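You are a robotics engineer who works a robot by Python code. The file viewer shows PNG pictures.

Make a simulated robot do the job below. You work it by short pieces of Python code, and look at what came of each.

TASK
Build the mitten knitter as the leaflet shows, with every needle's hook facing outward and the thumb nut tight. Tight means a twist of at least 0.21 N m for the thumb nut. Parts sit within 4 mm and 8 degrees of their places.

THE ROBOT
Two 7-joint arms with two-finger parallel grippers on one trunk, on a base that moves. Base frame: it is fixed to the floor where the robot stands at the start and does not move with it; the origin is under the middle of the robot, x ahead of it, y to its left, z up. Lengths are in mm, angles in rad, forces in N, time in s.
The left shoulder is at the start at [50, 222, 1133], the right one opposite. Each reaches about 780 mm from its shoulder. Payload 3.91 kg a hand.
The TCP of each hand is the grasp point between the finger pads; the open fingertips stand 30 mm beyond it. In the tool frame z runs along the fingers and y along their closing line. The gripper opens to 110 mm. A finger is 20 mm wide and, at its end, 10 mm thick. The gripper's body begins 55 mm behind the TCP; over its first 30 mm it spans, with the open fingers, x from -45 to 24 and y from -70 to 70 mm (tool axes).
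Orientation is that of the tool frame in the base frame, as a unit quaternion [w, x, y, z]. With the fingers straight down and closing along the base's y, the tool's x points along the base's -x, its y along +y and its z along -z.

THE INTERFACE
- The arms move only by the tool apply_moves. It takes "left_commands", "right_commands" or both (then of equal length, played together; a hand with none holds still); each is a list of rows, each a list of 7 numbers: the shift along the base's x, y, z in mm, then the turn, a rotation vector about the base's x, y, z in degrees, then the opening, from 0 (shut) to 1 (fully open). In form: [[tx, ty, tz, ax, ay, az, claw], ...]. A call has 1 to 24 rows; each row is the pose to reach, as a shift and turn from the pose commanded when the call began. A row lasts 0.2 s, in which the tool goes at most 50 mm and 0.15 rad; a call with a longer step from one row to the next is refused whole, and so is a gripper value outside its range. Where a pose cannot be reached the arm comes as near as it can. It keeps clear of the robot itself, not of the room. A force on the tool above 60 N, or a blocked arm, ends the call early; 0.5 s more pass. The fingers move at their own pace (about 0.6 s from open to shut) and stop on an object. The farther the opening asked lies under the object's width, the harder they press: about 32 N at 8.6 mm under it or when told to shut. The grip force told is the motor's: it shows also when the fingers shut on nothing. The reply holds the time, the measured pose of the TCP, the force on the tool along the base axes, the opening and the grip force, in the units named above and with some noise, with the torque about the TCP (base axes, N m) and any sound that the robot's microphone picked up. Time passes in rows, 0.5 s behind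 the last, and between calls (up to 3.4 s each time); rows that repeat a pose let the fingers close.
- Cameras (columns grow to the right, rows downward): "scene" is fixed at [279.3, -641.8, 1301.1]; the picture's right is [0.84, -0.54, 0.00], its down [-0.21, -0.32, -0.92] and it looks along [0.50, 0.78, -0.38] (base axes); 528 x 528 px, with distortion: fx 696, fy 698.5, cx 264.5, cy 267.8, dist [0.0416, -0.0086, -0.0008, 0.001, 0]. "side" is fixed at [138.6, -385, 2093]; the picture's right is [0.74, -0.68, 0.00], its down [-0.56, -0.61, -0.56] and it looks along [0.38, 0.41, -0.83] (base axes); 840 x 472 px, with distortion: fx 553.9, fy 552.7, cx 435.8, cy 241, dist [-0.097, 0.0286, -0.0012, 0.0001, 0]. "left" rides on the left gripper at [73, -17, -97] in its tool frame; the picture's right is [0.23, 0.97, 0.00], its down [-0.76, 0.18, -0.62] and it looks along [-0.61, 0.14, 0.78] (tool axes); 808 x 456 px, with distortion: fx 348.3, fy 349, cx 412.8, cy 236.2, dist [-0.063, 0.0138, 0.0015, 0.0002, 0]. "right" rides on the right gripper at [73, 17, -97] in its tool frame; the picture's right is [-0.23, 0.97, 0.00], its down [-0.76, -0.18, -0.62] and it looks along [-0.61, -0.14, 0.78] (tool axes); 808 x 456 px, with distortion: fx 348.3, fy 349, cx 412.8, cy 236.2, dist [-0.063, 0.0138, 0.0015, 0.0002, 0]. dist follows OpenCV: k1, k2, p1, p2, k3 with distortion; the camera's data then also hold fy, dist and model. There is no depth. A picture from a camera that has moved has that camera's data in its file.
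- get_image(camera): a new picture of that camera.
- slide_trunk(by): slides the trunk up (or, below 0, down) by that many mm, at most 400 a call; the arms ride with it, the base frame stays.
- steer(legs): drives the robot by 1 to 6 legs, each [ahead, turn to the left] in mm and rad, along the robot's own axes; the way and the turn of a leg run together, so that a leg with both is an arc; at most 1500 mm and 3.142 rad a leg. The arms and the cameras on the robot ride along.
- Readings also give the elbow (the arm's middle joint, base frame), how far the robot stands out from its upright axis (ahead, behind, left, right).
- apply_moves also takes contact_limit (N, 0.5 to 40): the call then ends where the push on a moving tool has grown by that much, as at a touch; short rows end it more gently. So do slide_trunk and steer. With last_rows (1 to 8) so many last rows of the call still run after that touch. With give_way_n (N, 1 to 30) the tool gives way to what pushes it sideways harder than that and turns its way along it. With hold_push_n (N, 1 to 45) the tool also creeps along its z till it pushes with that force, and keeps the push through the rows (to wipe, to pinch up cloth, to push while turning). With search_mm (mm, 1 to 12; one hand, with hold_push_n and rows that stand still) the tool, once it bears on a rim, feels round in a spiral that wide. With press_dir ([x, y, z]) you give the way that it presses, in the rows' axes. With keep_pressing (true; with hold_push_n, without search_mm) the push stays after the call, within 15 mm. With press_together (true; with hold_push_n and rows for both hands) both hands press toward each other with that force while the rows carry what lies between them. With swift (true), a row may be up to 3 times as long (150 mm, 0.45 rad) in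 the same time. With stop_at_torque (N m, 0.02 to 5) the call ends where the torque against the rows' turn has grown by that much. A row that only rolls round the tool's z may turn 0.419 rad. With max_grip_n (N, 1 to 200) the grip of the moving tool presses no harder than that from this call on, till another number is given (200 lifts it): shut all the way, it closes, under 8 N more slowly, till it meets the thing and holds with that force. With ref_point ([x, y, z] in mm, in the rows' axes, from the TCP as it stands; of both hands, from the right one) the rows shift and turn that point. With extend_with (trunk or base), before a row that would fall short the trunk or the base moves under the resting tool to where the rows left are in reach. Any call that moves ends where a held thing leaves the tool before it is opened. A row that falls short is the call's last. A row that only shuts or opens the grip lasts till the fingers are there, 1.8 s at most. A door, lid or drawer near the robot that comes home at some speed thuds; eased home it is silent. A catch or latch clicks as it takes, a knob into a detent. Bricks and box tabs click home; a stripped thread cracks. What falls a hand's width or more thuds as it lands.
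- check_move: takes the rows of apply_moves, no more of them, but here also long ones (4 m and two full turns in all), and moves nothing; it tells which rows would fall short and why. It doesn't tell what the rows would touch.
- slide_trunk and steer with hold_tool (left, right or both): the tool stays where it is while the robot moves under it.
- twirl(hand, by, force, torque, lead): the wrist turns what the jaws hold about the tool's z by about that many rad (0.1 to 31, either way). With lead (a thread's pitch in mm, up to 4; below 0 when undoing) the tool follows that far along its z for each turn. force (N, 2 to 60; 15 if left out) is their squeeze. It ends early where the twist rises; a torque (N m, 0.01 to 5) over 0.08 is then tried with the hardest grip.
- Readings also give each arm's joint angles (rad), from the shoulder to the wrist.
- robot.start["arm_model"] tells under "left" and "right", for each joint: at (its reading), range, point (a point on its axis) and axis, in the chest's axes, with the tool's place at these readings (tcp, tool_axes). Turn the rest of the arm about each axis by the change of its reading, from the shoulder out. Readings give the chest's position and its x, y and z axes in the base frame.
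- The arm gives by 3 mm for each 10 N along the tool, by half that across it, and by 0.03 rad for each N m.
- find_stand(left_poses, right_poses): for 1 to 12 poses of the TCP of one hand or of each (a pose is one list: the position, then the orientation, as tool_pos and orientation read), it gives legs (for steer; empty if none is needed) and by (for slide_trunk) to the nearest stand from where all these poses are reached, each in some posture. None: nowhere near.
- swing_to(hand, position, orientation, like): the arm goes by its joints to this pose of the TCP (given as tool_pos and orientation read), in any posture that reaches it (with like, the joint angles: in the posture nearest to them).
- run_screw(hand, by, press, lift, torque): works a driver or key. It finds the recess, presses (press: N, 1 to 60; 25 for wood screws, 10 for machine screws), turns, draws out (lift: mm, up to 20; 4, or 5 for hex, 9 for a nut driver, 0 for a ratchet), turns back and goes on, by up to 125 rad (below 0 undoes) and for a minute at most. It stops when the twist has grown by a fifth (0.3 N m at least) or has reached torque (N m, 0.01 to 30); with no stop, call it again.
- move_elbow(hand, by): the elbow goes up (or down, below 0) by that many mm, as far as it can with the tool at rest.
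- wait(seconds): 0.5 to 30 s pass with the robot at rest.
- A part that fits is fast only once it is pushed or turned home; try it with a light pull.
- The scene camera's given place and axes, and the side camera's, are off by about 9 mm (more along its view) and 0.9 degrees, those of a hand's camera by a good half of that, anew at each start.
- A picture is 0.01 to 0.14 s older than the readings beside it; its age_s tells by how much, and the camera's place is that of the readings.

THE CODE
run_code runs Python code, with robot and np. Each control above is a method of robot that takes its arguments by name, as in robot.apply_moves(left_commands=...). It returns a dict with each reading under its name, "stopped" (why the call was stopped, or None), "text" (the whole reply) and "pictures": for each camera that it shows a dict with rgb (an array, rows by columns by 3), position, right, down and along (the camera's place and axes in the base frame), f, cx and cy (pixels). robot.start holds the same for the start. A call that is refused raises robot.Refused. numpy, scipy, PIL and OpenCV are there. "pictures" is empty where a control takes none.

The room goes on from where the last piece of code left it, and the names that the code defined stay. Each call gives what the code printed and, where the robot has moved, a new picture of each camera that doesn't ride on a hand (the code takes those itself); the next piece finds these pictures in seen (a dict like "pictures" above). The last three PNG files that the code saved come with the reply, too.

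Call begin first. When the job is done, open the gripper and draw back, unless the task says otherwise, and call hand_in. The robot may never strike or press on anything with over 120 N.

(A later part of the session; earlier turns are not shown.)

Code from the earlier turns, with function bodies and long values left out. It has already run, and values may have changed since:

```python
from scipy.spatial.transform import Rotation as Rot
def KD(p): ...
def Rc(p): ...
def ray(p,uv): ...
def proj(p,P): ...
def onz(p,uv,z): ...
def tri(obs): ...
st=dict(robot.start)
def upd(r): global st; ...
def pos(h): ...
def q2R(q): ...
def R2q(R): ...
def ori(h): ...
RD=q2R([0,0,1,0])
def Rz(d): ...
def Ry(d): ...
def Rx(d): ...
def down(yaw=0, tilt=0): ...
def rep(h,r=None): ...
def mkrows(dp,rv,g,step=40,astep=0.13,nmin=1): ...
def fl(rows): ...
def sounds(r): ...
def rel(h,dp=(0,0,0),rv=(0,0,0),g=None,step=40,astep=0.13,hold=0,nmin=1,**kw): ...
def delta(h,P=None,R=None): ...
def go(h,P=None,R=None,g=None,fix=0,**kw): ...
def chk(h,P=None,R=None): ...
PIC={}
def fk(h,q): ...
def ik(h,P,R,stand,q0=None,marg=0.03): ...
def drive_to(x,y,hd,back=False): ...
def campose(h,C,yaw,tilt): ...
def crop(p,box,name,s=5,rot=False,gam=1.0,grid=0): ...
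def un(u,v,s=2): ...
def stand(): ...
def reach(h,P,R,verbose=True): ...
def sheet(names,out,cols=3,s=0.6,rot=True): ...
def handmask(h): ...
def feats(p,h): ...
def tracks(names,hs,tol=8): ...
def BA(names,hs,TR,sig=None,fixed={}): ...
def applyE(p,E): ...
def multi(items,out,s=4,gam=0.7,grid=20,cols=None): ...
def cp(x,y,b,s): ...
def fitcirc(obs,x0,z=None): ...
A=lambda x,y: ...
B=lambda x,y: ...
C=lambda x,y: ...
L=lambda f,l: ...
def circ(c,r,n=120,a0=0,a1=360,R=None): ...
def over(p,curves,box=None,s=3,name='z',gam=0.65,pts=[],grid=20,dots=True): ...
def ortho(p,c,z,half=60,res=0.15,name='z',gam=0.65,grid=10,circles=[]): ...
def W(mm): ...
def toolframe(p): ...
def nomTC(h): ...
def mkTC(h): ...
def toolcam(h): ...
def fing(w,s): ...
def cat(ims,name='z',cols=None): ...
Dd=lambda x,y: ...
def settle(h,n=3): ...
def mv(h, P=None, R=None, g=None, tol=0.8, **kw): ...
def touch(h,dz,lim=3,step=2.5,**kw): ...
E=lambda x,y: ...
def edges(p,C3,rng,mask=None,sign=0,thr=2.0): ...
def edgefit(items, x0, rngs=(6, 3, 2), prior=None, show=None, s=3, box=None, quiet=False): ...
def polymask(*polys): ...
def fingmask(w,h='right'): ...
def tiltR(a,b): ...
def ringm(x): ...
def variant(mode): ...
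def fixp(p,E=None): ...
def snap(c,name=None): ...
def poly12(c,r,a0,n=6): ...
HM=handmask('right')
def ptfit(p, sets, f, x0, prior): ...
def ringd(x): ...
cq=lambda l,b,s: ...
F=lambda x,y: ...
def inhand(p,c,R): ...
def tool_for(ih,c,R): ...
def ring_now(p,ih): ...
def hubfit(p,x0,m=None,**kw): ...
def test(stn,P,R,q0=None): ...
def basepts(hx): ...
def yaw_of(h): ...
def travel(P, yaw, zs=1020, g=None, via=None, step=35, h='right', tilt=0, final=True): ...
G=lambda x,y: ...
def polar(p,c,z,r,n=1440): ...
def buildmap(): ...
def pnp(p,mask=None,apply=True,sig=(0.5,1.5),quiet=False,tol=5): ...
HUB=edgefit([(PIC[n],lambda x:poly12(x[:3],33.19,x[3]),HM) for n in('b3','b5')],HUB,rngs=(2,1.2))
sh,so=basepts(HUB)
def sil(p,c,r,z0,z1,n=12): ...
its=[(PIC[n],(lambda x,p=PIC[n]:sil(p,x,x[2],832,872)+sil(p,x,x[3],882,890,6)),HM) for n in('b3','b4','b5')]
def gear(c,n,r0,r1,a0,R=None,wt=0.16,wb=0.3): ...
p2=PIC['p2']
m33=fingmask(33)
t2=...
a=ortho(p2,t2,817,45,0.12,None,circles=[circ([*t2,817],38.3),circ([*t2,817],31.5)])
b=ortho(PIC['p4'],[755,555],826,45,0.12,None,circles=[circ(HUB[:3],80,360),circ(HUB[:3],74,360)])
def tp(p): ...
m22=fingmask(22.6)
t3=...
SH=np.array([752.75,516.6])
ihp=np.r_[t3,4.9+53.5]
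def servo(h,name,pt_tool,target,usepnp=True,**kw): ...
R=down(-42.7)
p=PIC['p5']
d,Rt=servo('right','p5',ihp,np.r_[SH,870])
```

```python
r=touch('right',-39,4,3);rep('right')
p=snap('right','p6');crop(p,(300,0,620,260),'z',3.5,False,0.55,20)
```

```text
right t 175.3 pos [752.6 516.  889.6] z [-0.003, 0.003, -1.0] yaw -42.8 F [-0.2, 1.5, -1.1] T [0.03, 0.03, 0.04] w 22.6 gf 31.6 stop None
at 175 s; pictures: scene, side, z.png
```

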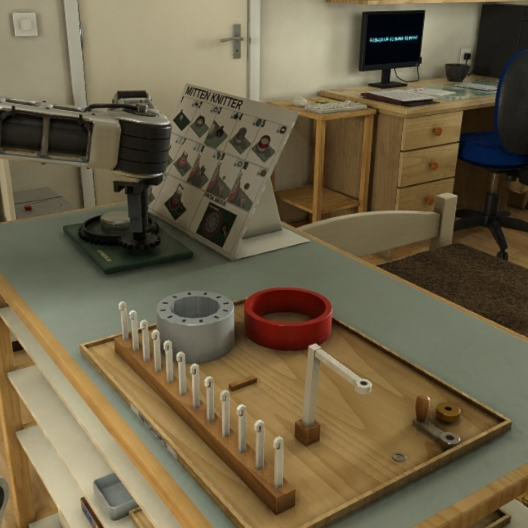

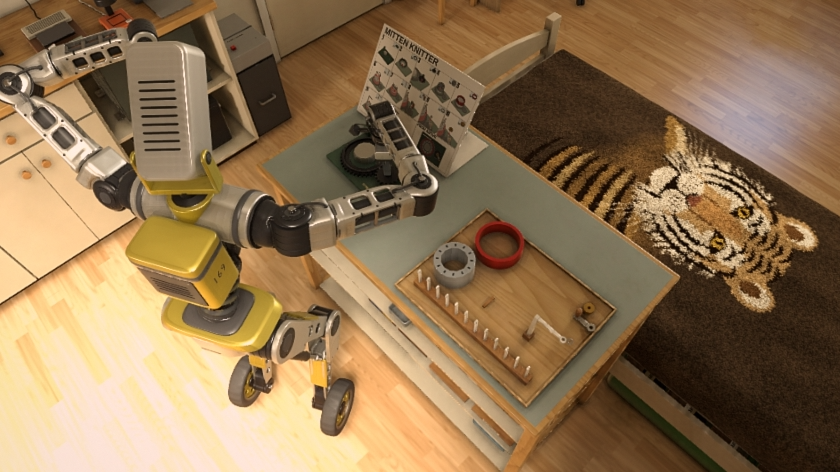

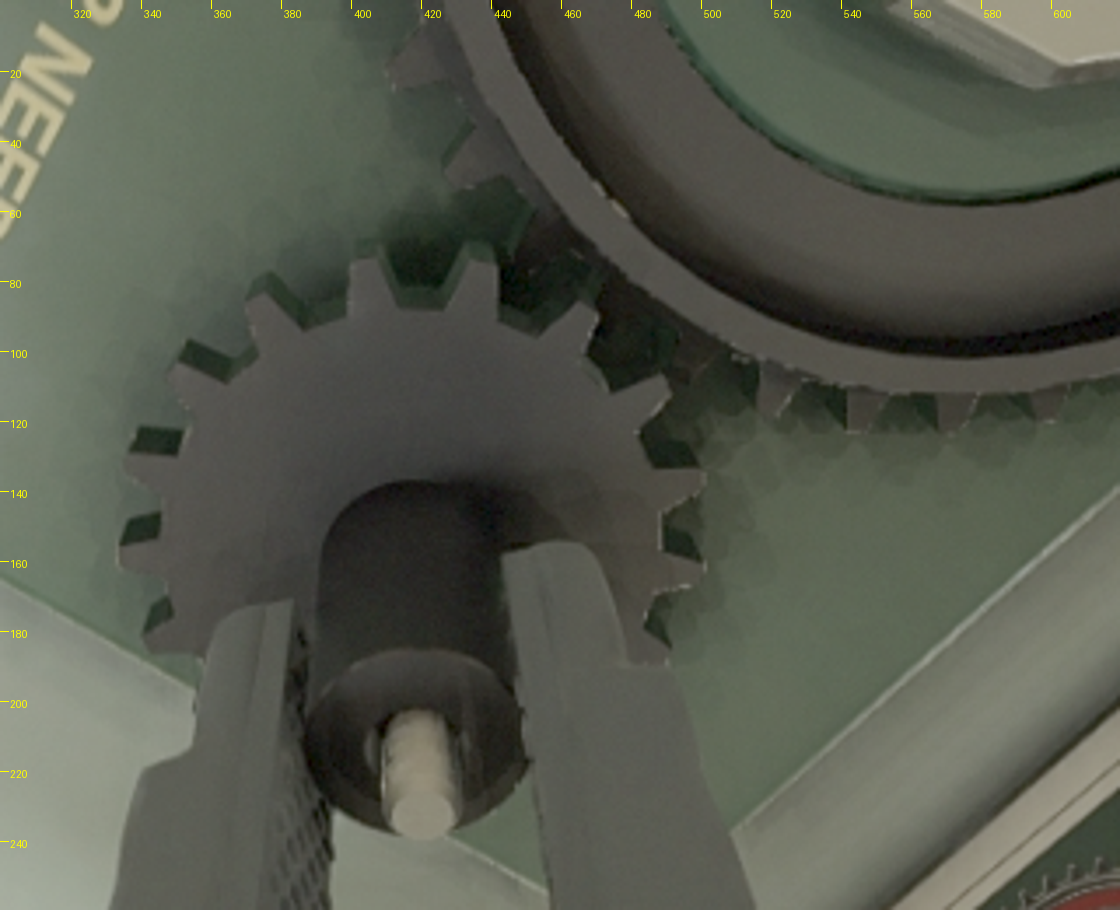

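```python
r=touch('right',-18,4,1.5);rep('right')
p=snap('right','p7');crop(p,(300,0,620,260),'z',3,False,0.55,20)
```

```text
>> stopped in row 12 (right hand): the force on the tool changed by as much as was asked; the commanded pose now lies on the row's line, as far along as the tool got
right t 178.2 pos [753.6 514.9 875.1] z [-0.003, 0.003, -1.0] yaw -42.8 F [-0.7, -0.1, -0.2] T [-0.03, 0.0, -0.02] w 22.6 gf 31.8 stop stopped in row 12 (right hand): the force on the tool changed by as much as was asked; the commanded pose now lies on the row's line, as far along as the tool got
at 178 s; pictures: scene, side, z.png
```

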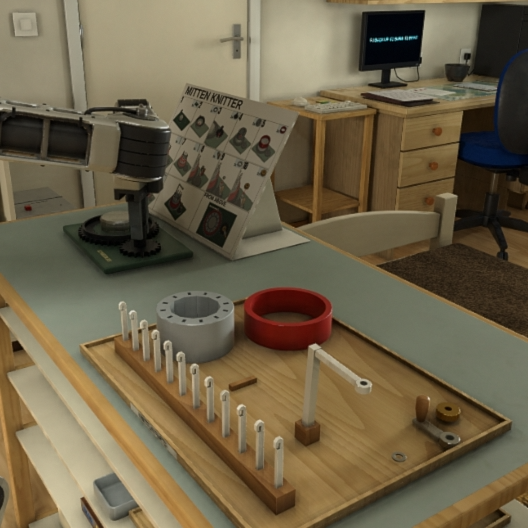

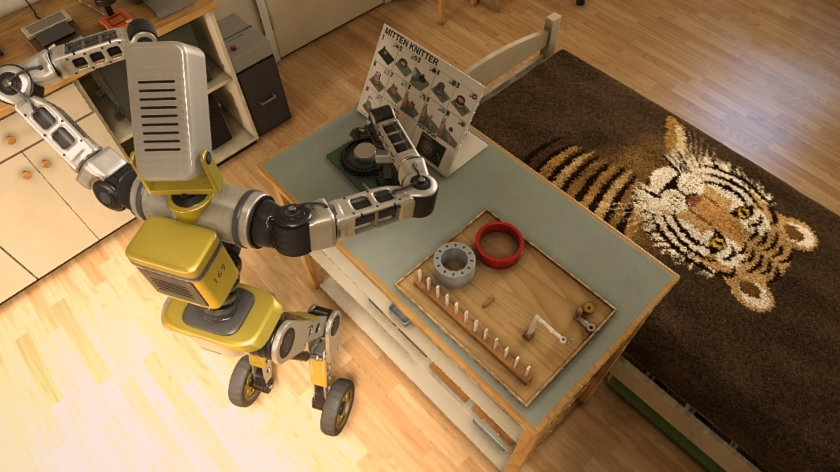

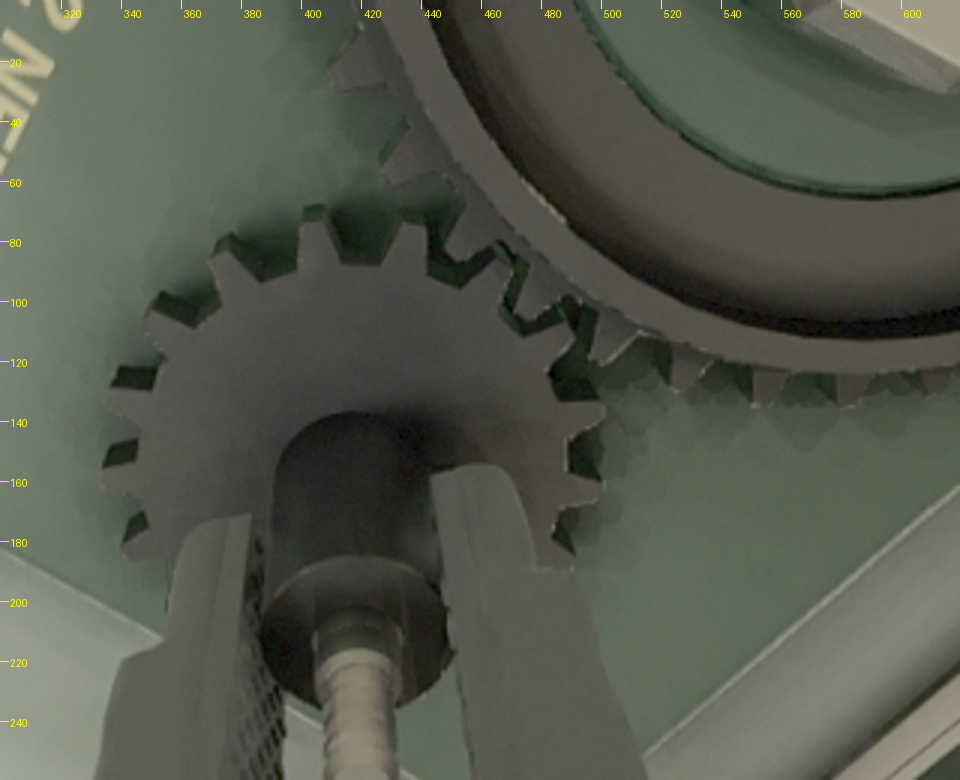

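```python
rel('right',g=W(40),hold=2);rel('right',(0,0,50),step=8,contact_limit=4)
travel([700,120,990],-70,via=[(730,330)],g=1);snap('right','y0');print(st['right_joint angles'])
travel([660,150,980],-150,zs=980);snap('right','y1');print(st['right_joint angles'])
travel([790,135,960],-180,zs=980);snap('right','y2');print(st['right_joint angles'])
crop(PIC['y0'],(250,0,720,260),'z',3,False,0.8,20);crop(PIC['y1'],(250,0,720,260),'z2',3,False,0.8,20);crop(PIC['y2'],(200,0,720,320),'z3',2.7,False,0.8,20)
```

```text
[1.398, 1.976, -1.332, 1.808, -1.487, 1.63, -1.52]
[1.414, 2.056, -1.368, 2.025, -1.477, 1.597, 0.007]
[1.314, 1.665, -1.304, 1.442, -1.552, 1.583, 0.328]
at 194 s; pictures: scene, side, z.png, z2.png, z3.png
```

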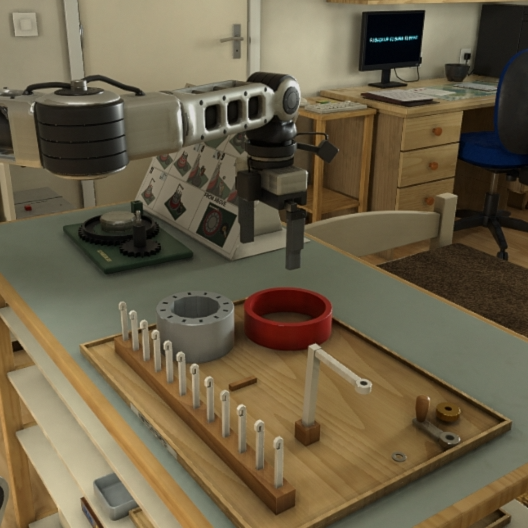

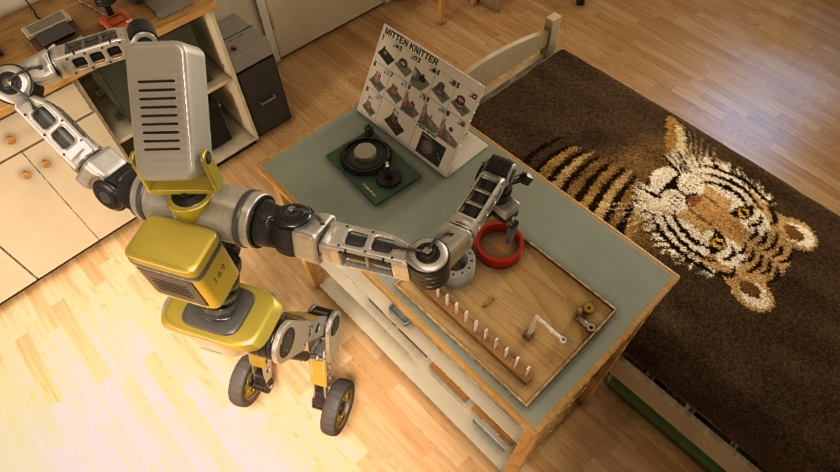

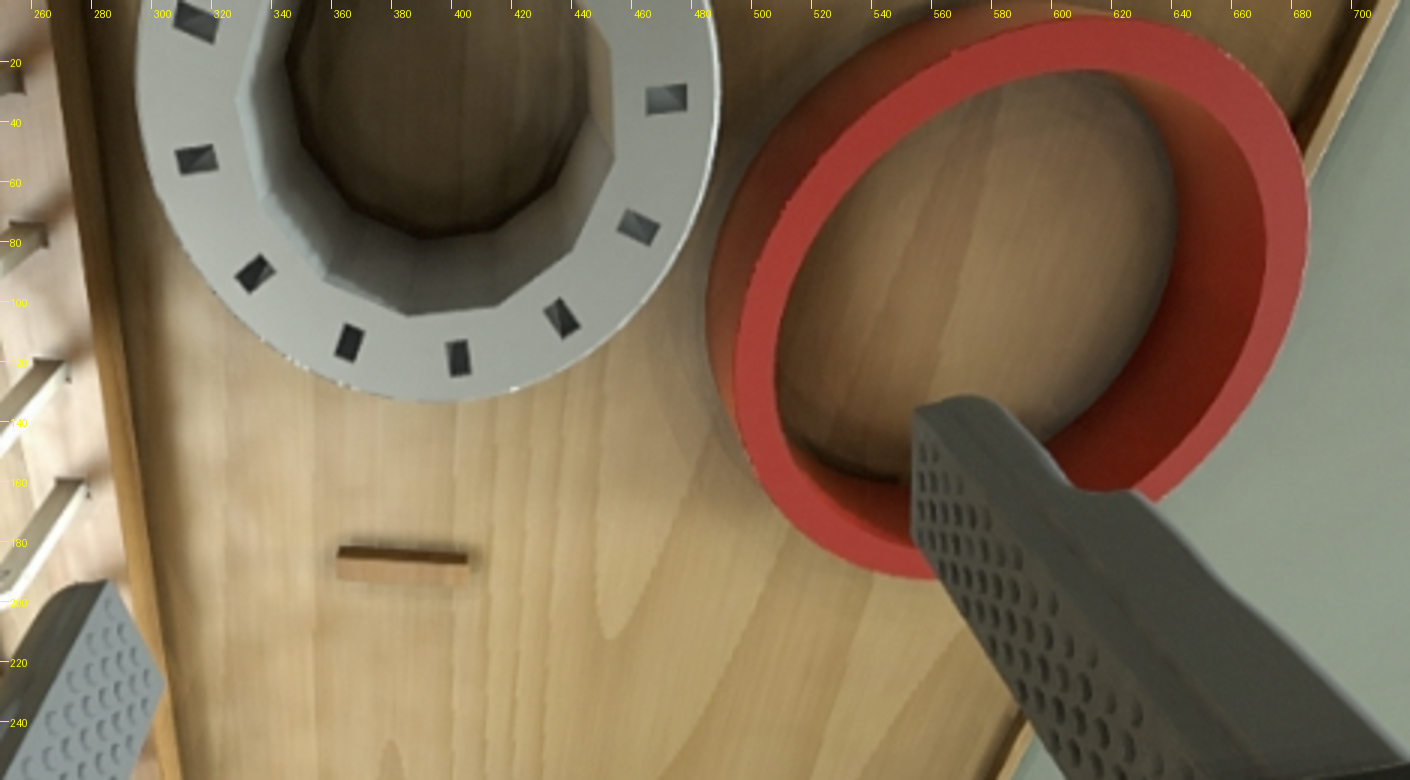

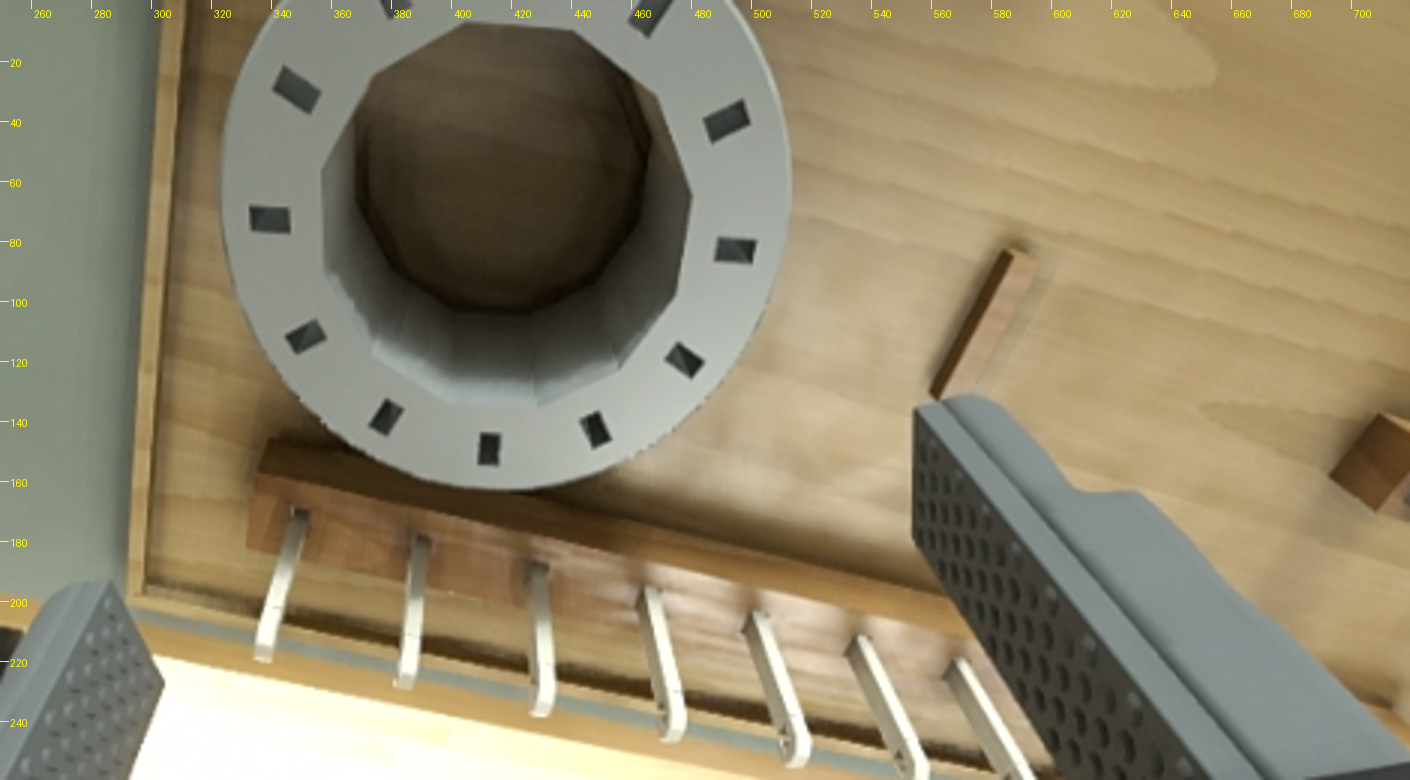

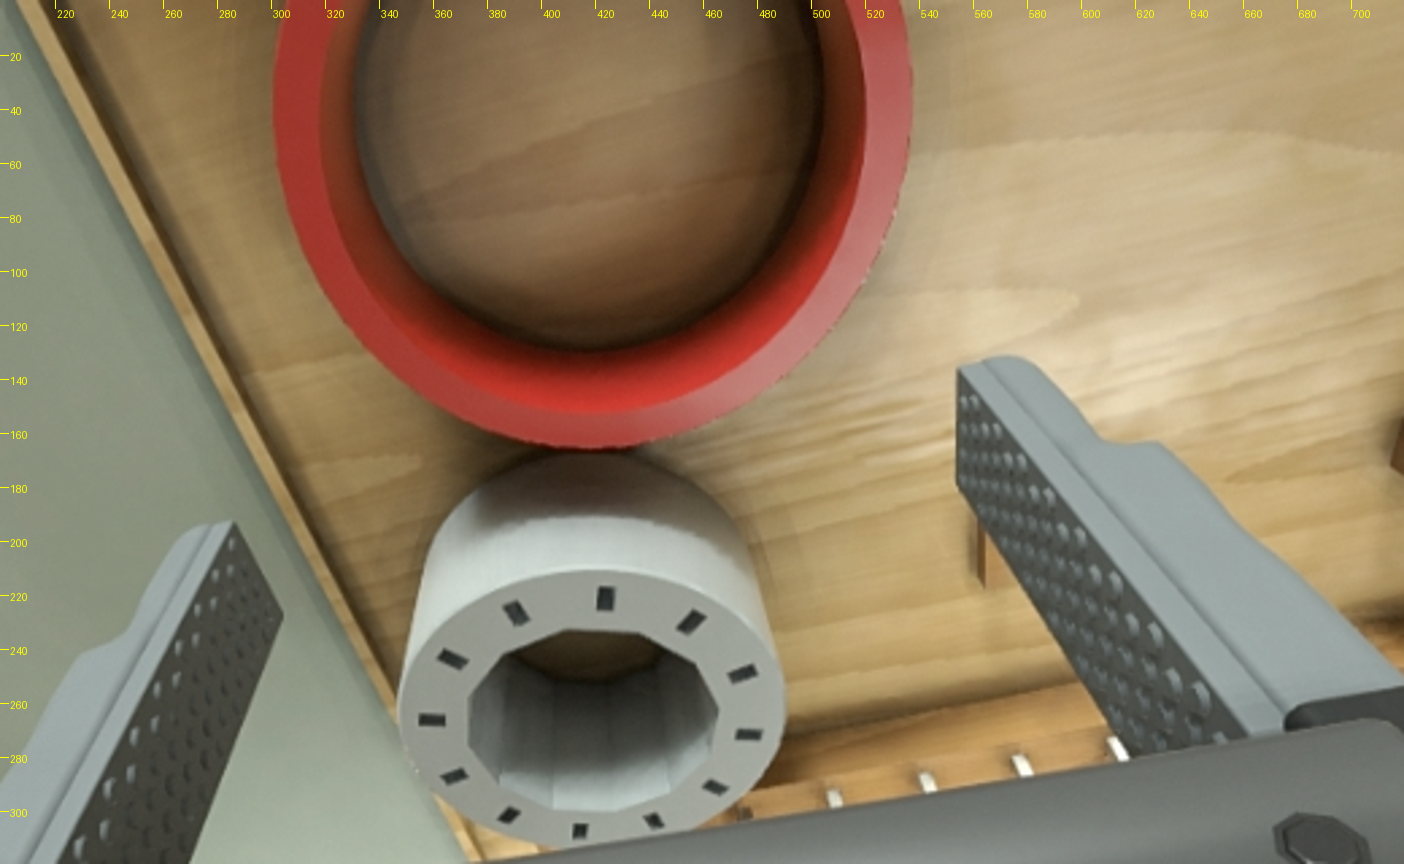

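```python
Y0=lambda x,y:(PIC['y0'],cp(x,y,(250,0),3));Y1=lambda x,y:(PIC['y1'],cp(x,y,(250,0),3));Y2=lambda x,y:(PIC['y2'],cp(x,y,(200,0),2.7))
so_=L(Y0,[(196,158),(255,273),(349,342),(458,358),(561,318),(638,227),(666,99)])+L(Y1,[(297,89),(270,219),(306,336),(386,417),(489,448),(596,429),(684,360),(735,250),(727,120)])+L(Y2,[(605,598),(515,613),(452,659),(432,720),(454,776),(509,815),(580,831),(654,821),(715,787),(748,734),(742,673),(691,621)])
x,s=fitcirc(so_,[685,155,870,45]);print(x,s);an=np.array([np.degrees(np.arctan2(*(onz(p,uv,x[2])[:2]-x[:2])[::-1]))%30 for p,uv in so_]);print(an)
def rect(c,a,l,w,n=4,R=None):
    V=np.array([[l/2,-w/2,0],[l/2,w/2,0],[-l/2,w/2,0],[-l/2,-w/2,0],[l/2,-w/2,0]]);V=Rz(a).apply(V);t=np.linspace(0.28,0.72,n)[:,None]
    if R is not None:V=R.apply(V)
    return [np.array(c)+V[i]*(1-t)+V[i+1]*t for i in range(4)]
def cylm(x):
    out=[circ(x[:3],x[4],120)]+poly12(x[:3],x[5],x[3]-15)
    for k in range(12):
        a=x[3]+30*k;out+=rect(x[:3]+Rz(a).apply([x[6],0,0]),a,x[7],x[8],3)
    return out
cx=edgefit([(PIC[n],cylm,HM) for n in('y0','y1','y2','t0')],[*x[:3],np.median(an),54,36,x[3],8,5],rngs=(3,2,1.5))
rx=edgefit([(PIC[n],lambda x:[circ(x[:3],x[3]),circ(x[:3],x[4])],HM) for n in('y0','y2','t0','t1','t2')],[820,125.7,850,65,55.3],rngs=(4,2,1.5))
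print('shell bottom',fitcirc(L(Y2,[(352,100),(380,215),(470,315),(590,352),(720,318),(800,215),(826,100)])+L(Y0,[(1110,75),(1165,140),(1177,220),(1150,315),(1060,430),(895,484),(800,460)]),[820,125,806,55]))
cat([over(PIC['y1'],cylm(cx),(310,0,530,175),4,None),over(PIC['y2'],cylm(cx),(330,160,510,320),4,None)])
```

```text
[681.93 156.59 866.12  45.14] 0.42
[12.99 13.21 12.97 12.82 12.62 12.56 12.39 13.24 13.85 13.9  13.75 13.2  12.92 12.13 11.75 11.7  13.9  13.94 13.38 13.19 12.62 12.4  12.18 12.39 12.59 12.94
 13.36 13.56]
fit [682.54 156.5  867.55  12.74  54.37  36.07  45.04   7.49   4.5 ] n 817 med px 0.43
fit [821.48 125.17 846.77  65.68  56.41] n 866 med px 0.36
shell bottom (array([820.87, 124.77, 805.44,  57.7 ]), np.float64(0.74))
box (310, 0, 530, 175) s 4
box (330, 160, 510, 320) s 4
at 194 s; pictures: z.png
```

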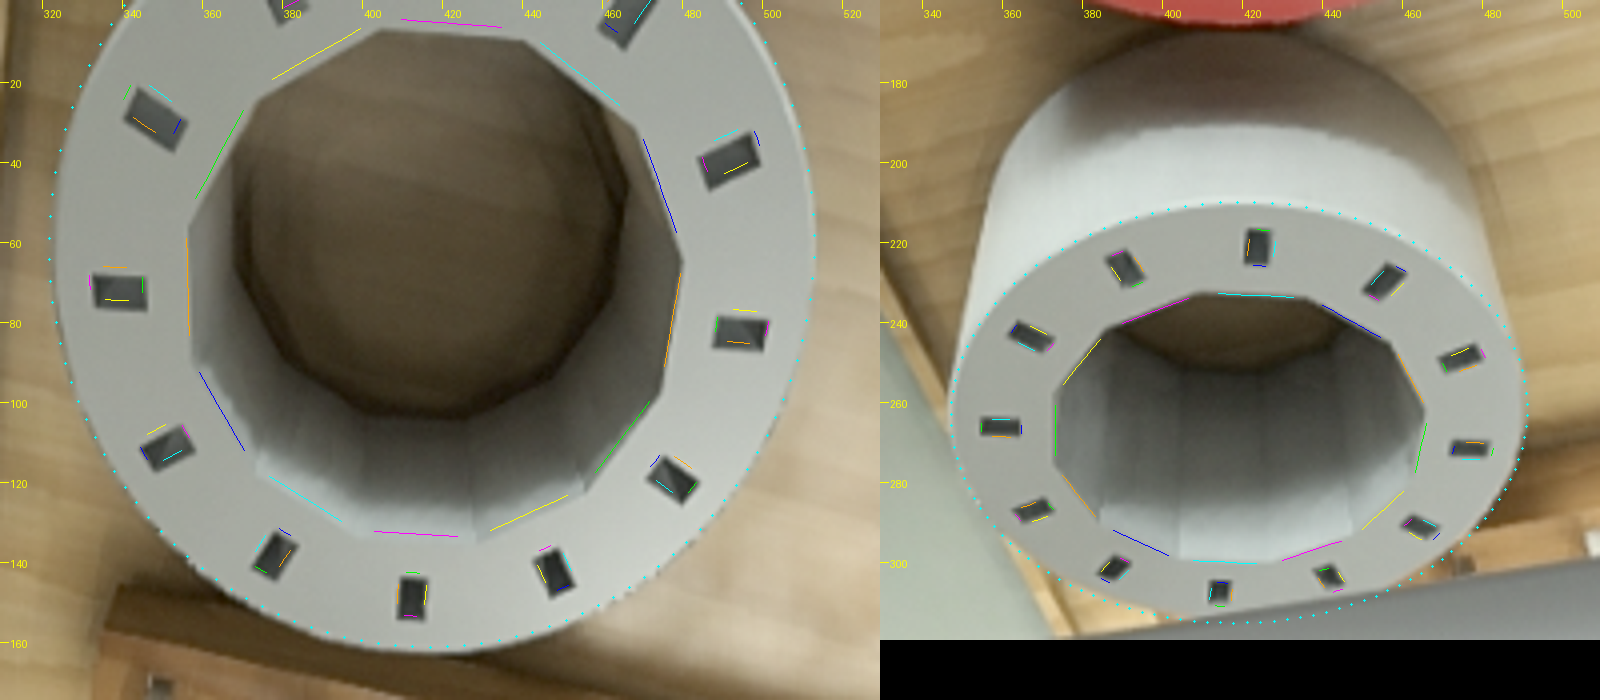

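```python
cx[:3]=[682.3,156.5,866.6];CYL=cx.copy()
def cylm2(x,R=None): # x: top centre, yaw of a slot
    R=R or Rot.identity();c=np.array(x[:3])
    return [c+R.apply(q) for q in cylm(np.r_[0,0,0,x[3],54.3,36.1,45,7.6,4.6])]
a=cx[3]+90;gp=cx[:3]+Rz(a).apply([44.8,0,0])
travel([gp[0],gp[1],915],a-270,zs=980,g=W(34));rep('right')
p=snap('right','y3');c3=edgefit([(p,lambda x:cylm2([x[0],x[1],866.6,x[2]]),fingmask(34))],[cx[0],cx[1],cx[3]],rngs=(4,3,1.5))
gp=np.r_[c3[:2],866.6]+Rz(c3[2]+90).apply([44.8,0,0]);t=toolframe(p)[0];print(gp,t)
r=rel('right',[gp[0]-t[0],gp[1]-t[1],0],hold=1)
r=rel('right',(0,0,872-t[2]),step=5,contact_limit=4);rep('right')
if not r['stopped']:
    rel('right',g=0,hold=2);rep('right');p=snap('right','y4')
    c4=edgefit([(p,lambda x:cylm2([x[0],x[1],866.6,x[2]]),fingmask(19))],c3,rngs=(4,3,1.5))
    ihc=inhand(p,[c4[0],c4[1],866.6],Rz(c4[2]));print(ihc[0])
    rel('right',(0,0,15),step=4,hold=2);rep('right')
p=snap('right','y5');crop(p,(300,0,808,320),'z',2.8,False,0.8,20)
```

```text
right t 196.8 pos [671.8 201.  916. ] z [0.002, -0.002, -1.0] yaw -167.4 F [0.7, 0.7, -1.1] T [0.01, -0.03, 0.0] w 34.0 gf 0.1 stop None
fit [681.63 155.72  12.93] n 257 med px 0.47
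[671.61 199.39 866.6 ] [672.3  201.33 915.17]
right t 199.5 pos [671.3 198.3 871.4] z [0.0, 0.0, -1.0] yaw -167.5 F [-0.9, -0.1, 0.3] T [0.0, 0.03, -0.03] w 34.0 gf 0.0 stop None
right t 200.5 pos [671.3 198.4 871.6] z [0.0, 0.0, -1.0] yaw -166.9 F [-0.2, 0.4, 0.9] T [-0.05, -0.19, 0.08] w 19.2 gf 31.9 stop None
fit [681.27 155.27  12.1 ] n 226 med px 0.26
[-0.31 44.4   5.03]
right t 201.9 pos [672.8 197.9 886.1] z [-0.0, 0.002, -1.0] yaw -167.0 F [-0.1, -0.8, -3.0] T [0.1, 0.05, -0.02] w 19.2 gf 31.8 stop None
at 202 s; pictures: scene, side, z.png
```

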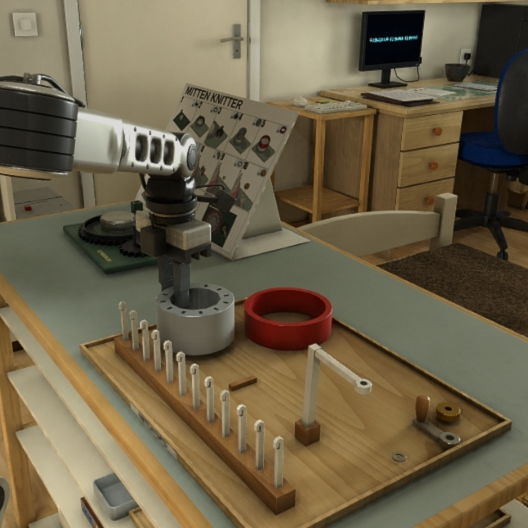

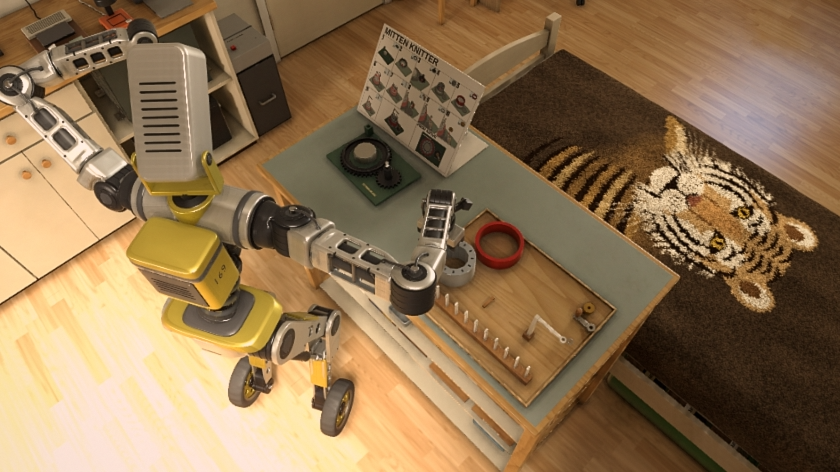

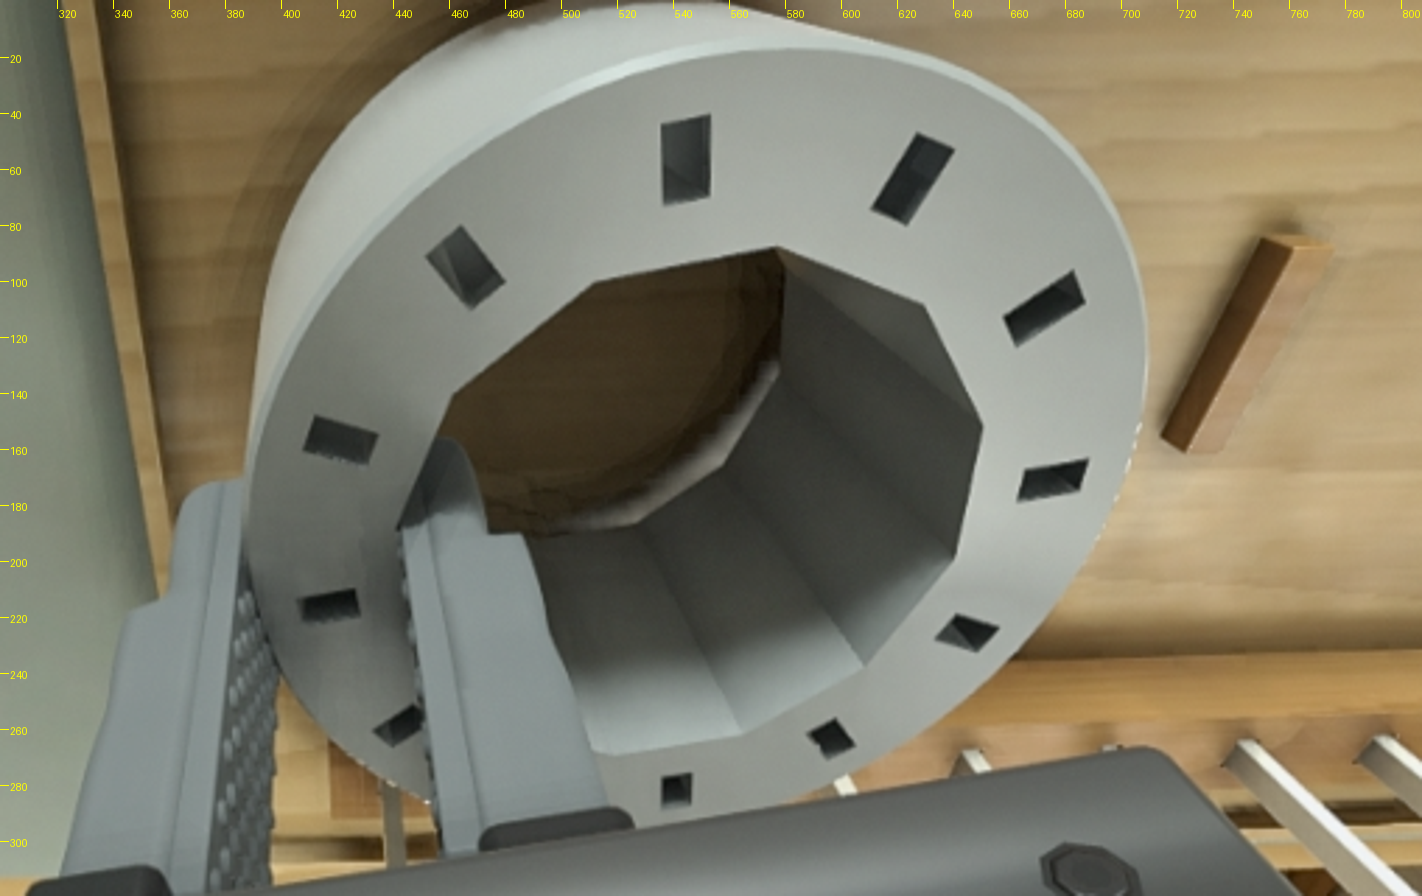

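```python
p=PIC['y5'];t,Rt=toolframe(p);c0=t+Rt.apply(ihc[0]);m19=fingmask(19)
def cylm3(x):
    R=tiltR(x[4],x[5]);return [np.array(x[:3])+R.apply(q) for q in cylm(np.r_[0,0,0,x[3],x[6],x[7],45,x[8],x[9]])]
c5=edgefit([(p,cylm3,m19)],[*c0,12.3,0,0,54,36.1,7.6,4.6],rngs=(4,3,1.5))
ihc=inhand(p,c5[:3],tiltR(c5[4],c5[5])*Rz(c5[3]));print(ihc[0],np.degrees((ihc[1]*(RD.inv()*Rz(180)).inv()).as_rotvec()))
P,R=tool_for(ihc,[HUB[0],HUB[1],851.3+60+15],Rz(HUB[3]+15+120));m=R.as_matrix();yw=np.degrees(np.arctan2(-m[0,1],m[1,1]));print(P,yw,m[:,2])
travel([P[0],P[1],1000],yw,via=[(700,330)],step=25)
go('right',P,R,step=8,hold=3,contact_limit=4);rep('right')
p=snap('right','y6');pnp(p);t,Rt=toolframe(p);print(t+Rt.apply(ihc[0]),HUB,np.degrees((Rt*ihc[1]).as_rotvec()))
over(p,poly12(HUB[:3],33.2,HUB[3]),(300,0,808,320),2.8)
```

```text
fit [681.8  154.99 880.95  11.9    0.21  -0.01  53.95  36.17   7.6    4.58] n 235 med px 0.1
[-0.39 44.33  4.88] [-0.01 -0.06  1.  ]
[724.46 599.75 931.19] -45.976044907253474 [-0.  0. -1.]
right t 212.3 pos [724.9 597.5 931.8] z [0.003, 0.001, -1.0] yaw -46.2 F [-0.5, 0.4, -1.8] T [-0.1, 0.08, -0.01] w 19.2 gf 32.2 stop None
pnp n 32 / 46 med 0.39 shift [-0.15  0.36 -0.1 ] mrad [0.34 0.45 0.82]
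[757.54 629.06 926.48] [756.6  630.28 851.6   -1.98] [  0.06  -0.09 132.77]
box (300, 0, 808, 320) s 2.8
at 212 s; pictures: scene, side, z.png
```

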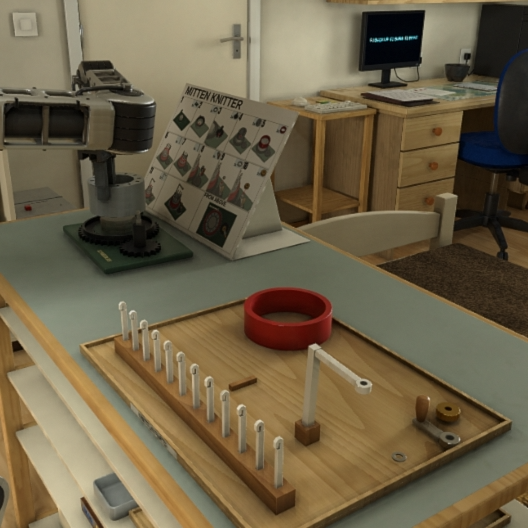

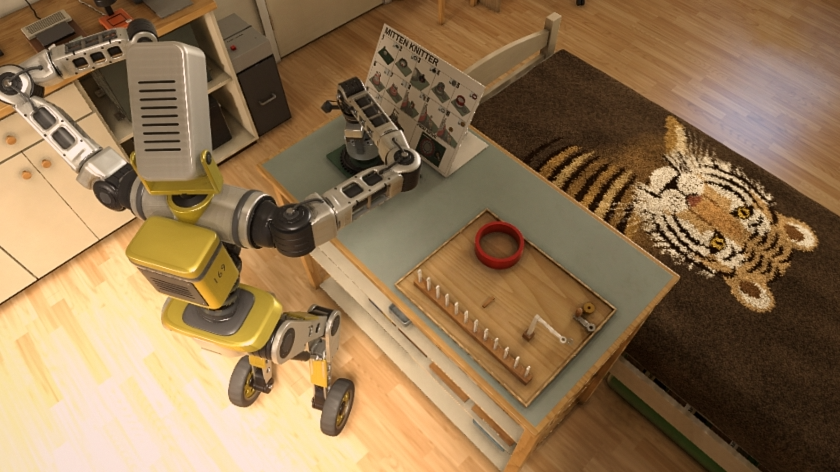

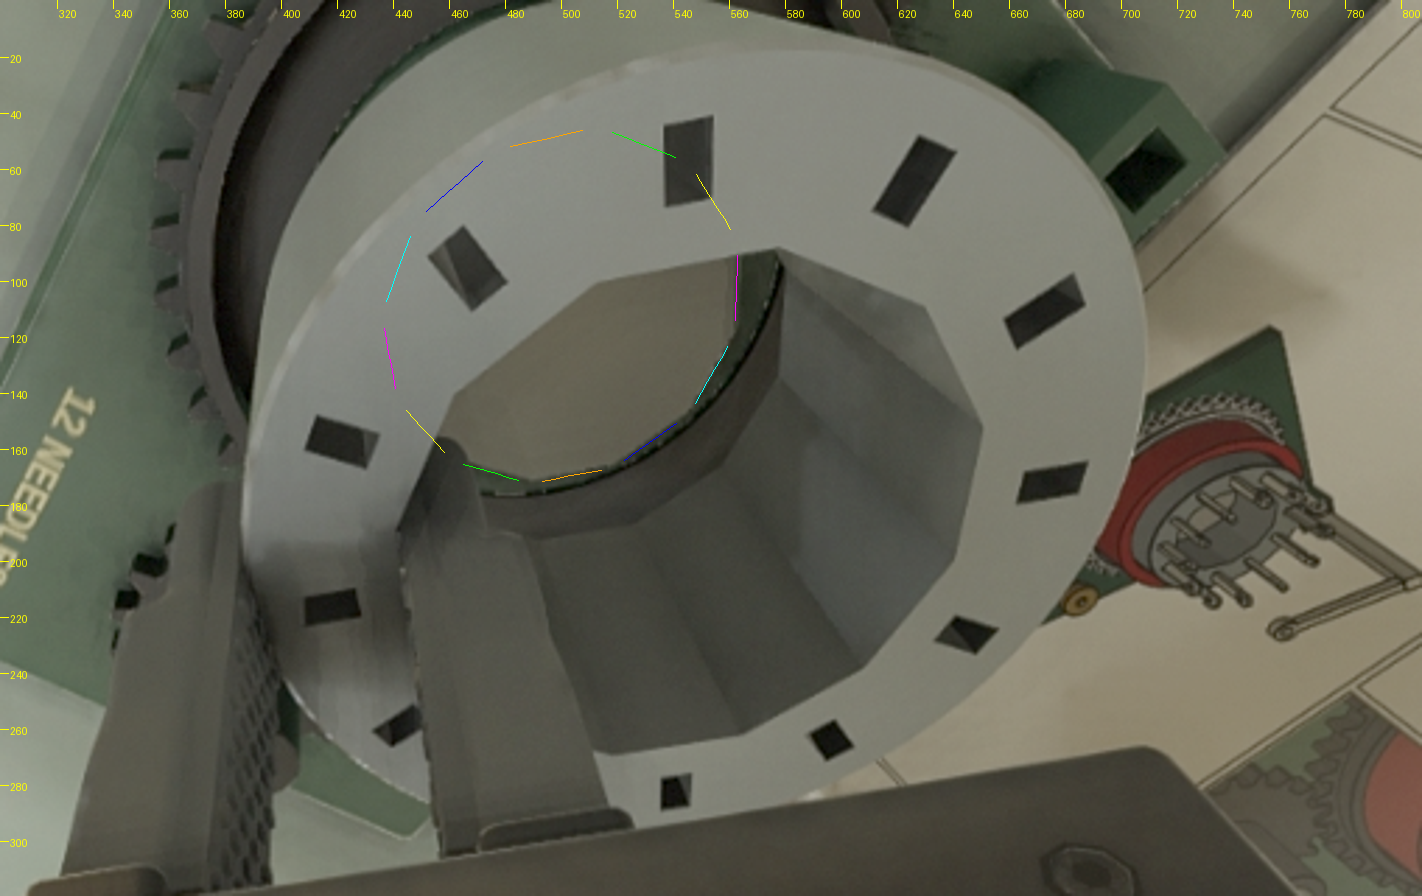

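```python
rel('right',(-0.7,1.0,-11),step=4,hold=2,contact_limit=4)
p=snap('right','y7');pnp(p);t,Rt=toolframe(p);c=t+Rt.apply(ihc[0]);print(c,HUB)
h7=edgefit([(p,lambda x:[poly12([x[0],x[1],851.3],33.19,HUB[3])[k] for k in(7,8,9,10,11)],None)],HUB[:2],rngs=(2.5,1.5))
d=(h7+HUB[:2])/2-c[:2];print(d)
if np.linalg.norm(d)>0.4: rel('right',(*(0.8*d),0),hold=1)
r=touch('right',-34,5,2);rep('right')
p=snap('right','y8');t,Rt=toolframe(p);print(t+Rt.apply(ihc[0]));crop(p,(300,0,808,320),'z',2,False,0.7,20)
```

```text
pnp n 35 / 48 med 0.39 shift [0.27 0.14 0.18] mrad [-0.55 -0.86  0.48]
[756.65 630.37 915.2 ] [756.6  630.28 851.6   -1.98]
fit [756.36 630.75] n 18 med px 0.19
[-0.17  0.15]
   >> stopped in row 17 (right hand): the force on the tool changed by as much as was asked; the commanded pose now lies on the row's line, as far along as the tool got
right t 217.6 pos [724.  599.1 892.3] z [-0.0, 0.004, -1.0] yaw -46.1 F [0.3, 0.2, -1.9] T [-0.09, 0.07, 0.07] w 19.1 gf 31.6 stop stopped in row 17 (right hand): the force on the tool changed by as much as was asked; the commanded pose now lies on the row's line, as far along as the tool got
[756.61 630.49 887.31]
at 218 s; pictures: scene, side, z.png
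```

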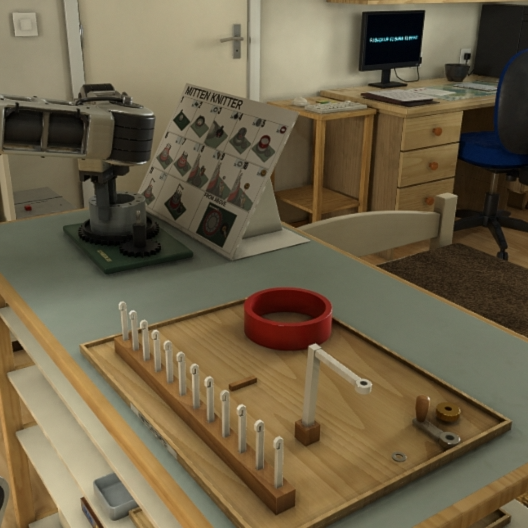

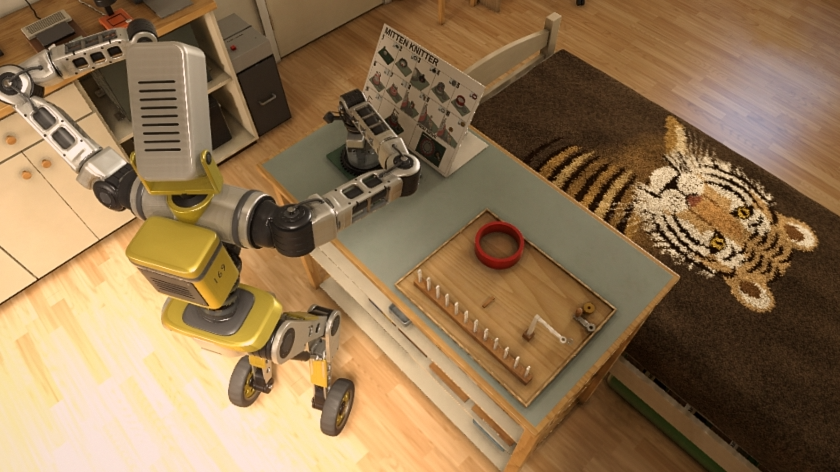

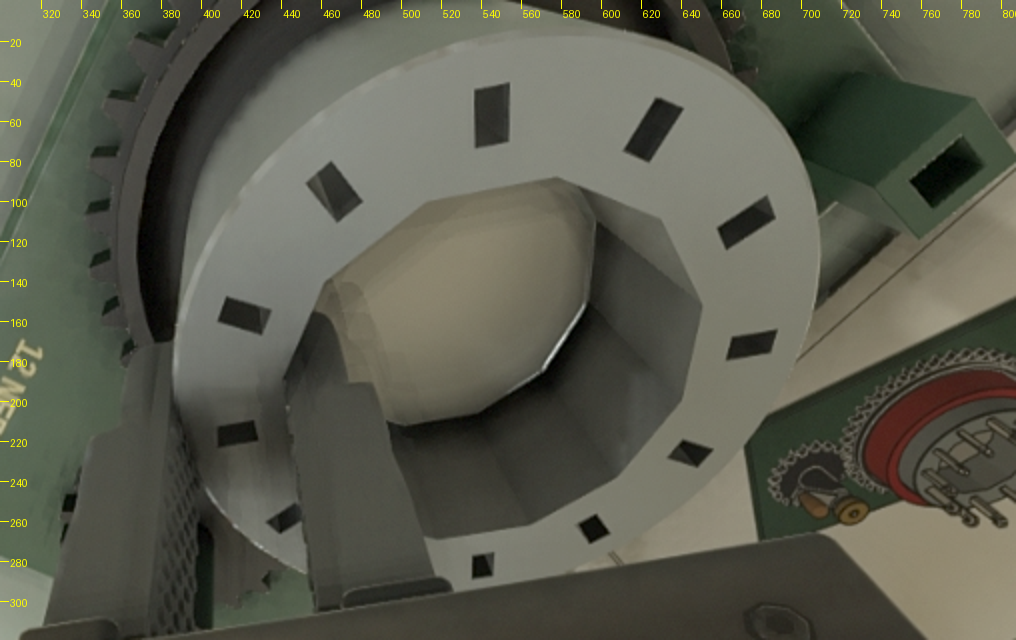

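```python
r=rel('right',(0,0,-4),step=1,hold=2);rep('right')
rel('right',(0,0,3),step=1.5,hold=1);rep('right')
rel('right',g=W(32),hold=2);rel('right',(0,0,45),step=8,contact_limit=4)
travel([750,615,975],-20,zs=975,g=1);p=snap('right','k0');pnp(p)
travel([740,620,975],-70,zs=975);p=snap('right','k1');pnp(p)
def cylm4(x): return [np.array(x[:3])+q for q in cylm(np.r_[0,0,0,x[3],53.95,36.17,45,7.6,4.58])]
CY=edgefit([(PIC[n],cylm4,HM) for n in('k0','k1')],[HUB[0],HUB[1],887,HUB[3]+15],rngs=(3,2,1.5),show='z',s=3)
```

```text
right t 218.8 pos [723.9 599.1 892.3] z [0.002, 0.004, -1.0] yaw -46.1 F [0.3, -1.8, 8.0] T [-0.12, 0.12, 0.01] w 19.1 gf 32.3 stop None
right t 219.5 pos [723.8 599.  892.3] z [0.003, 0.001, -1.0] yaw -46.2 F [2.3, 1.2, 0.7] T [-0.01, -0.02, 0.01] w 19.1 gf 31.7 stop None
pnp n 73 / 90 med 0.22 shift [0.02 0.08 0.23] mrad [-0.12 -0.54 -0.74]
pnp n 55 / 68 med 0.33 shift [-0.17 -0.25 -0.33] mrad [-0.15  0.77  0.07]
fit [756.32 629.98 887.27  12.63] n 573 med px 0.29
box (331, 1, 561, 225) s 3
box (332, 0, 564, 215) s 3
at 230 s; pictures: scene, side, z.png
```

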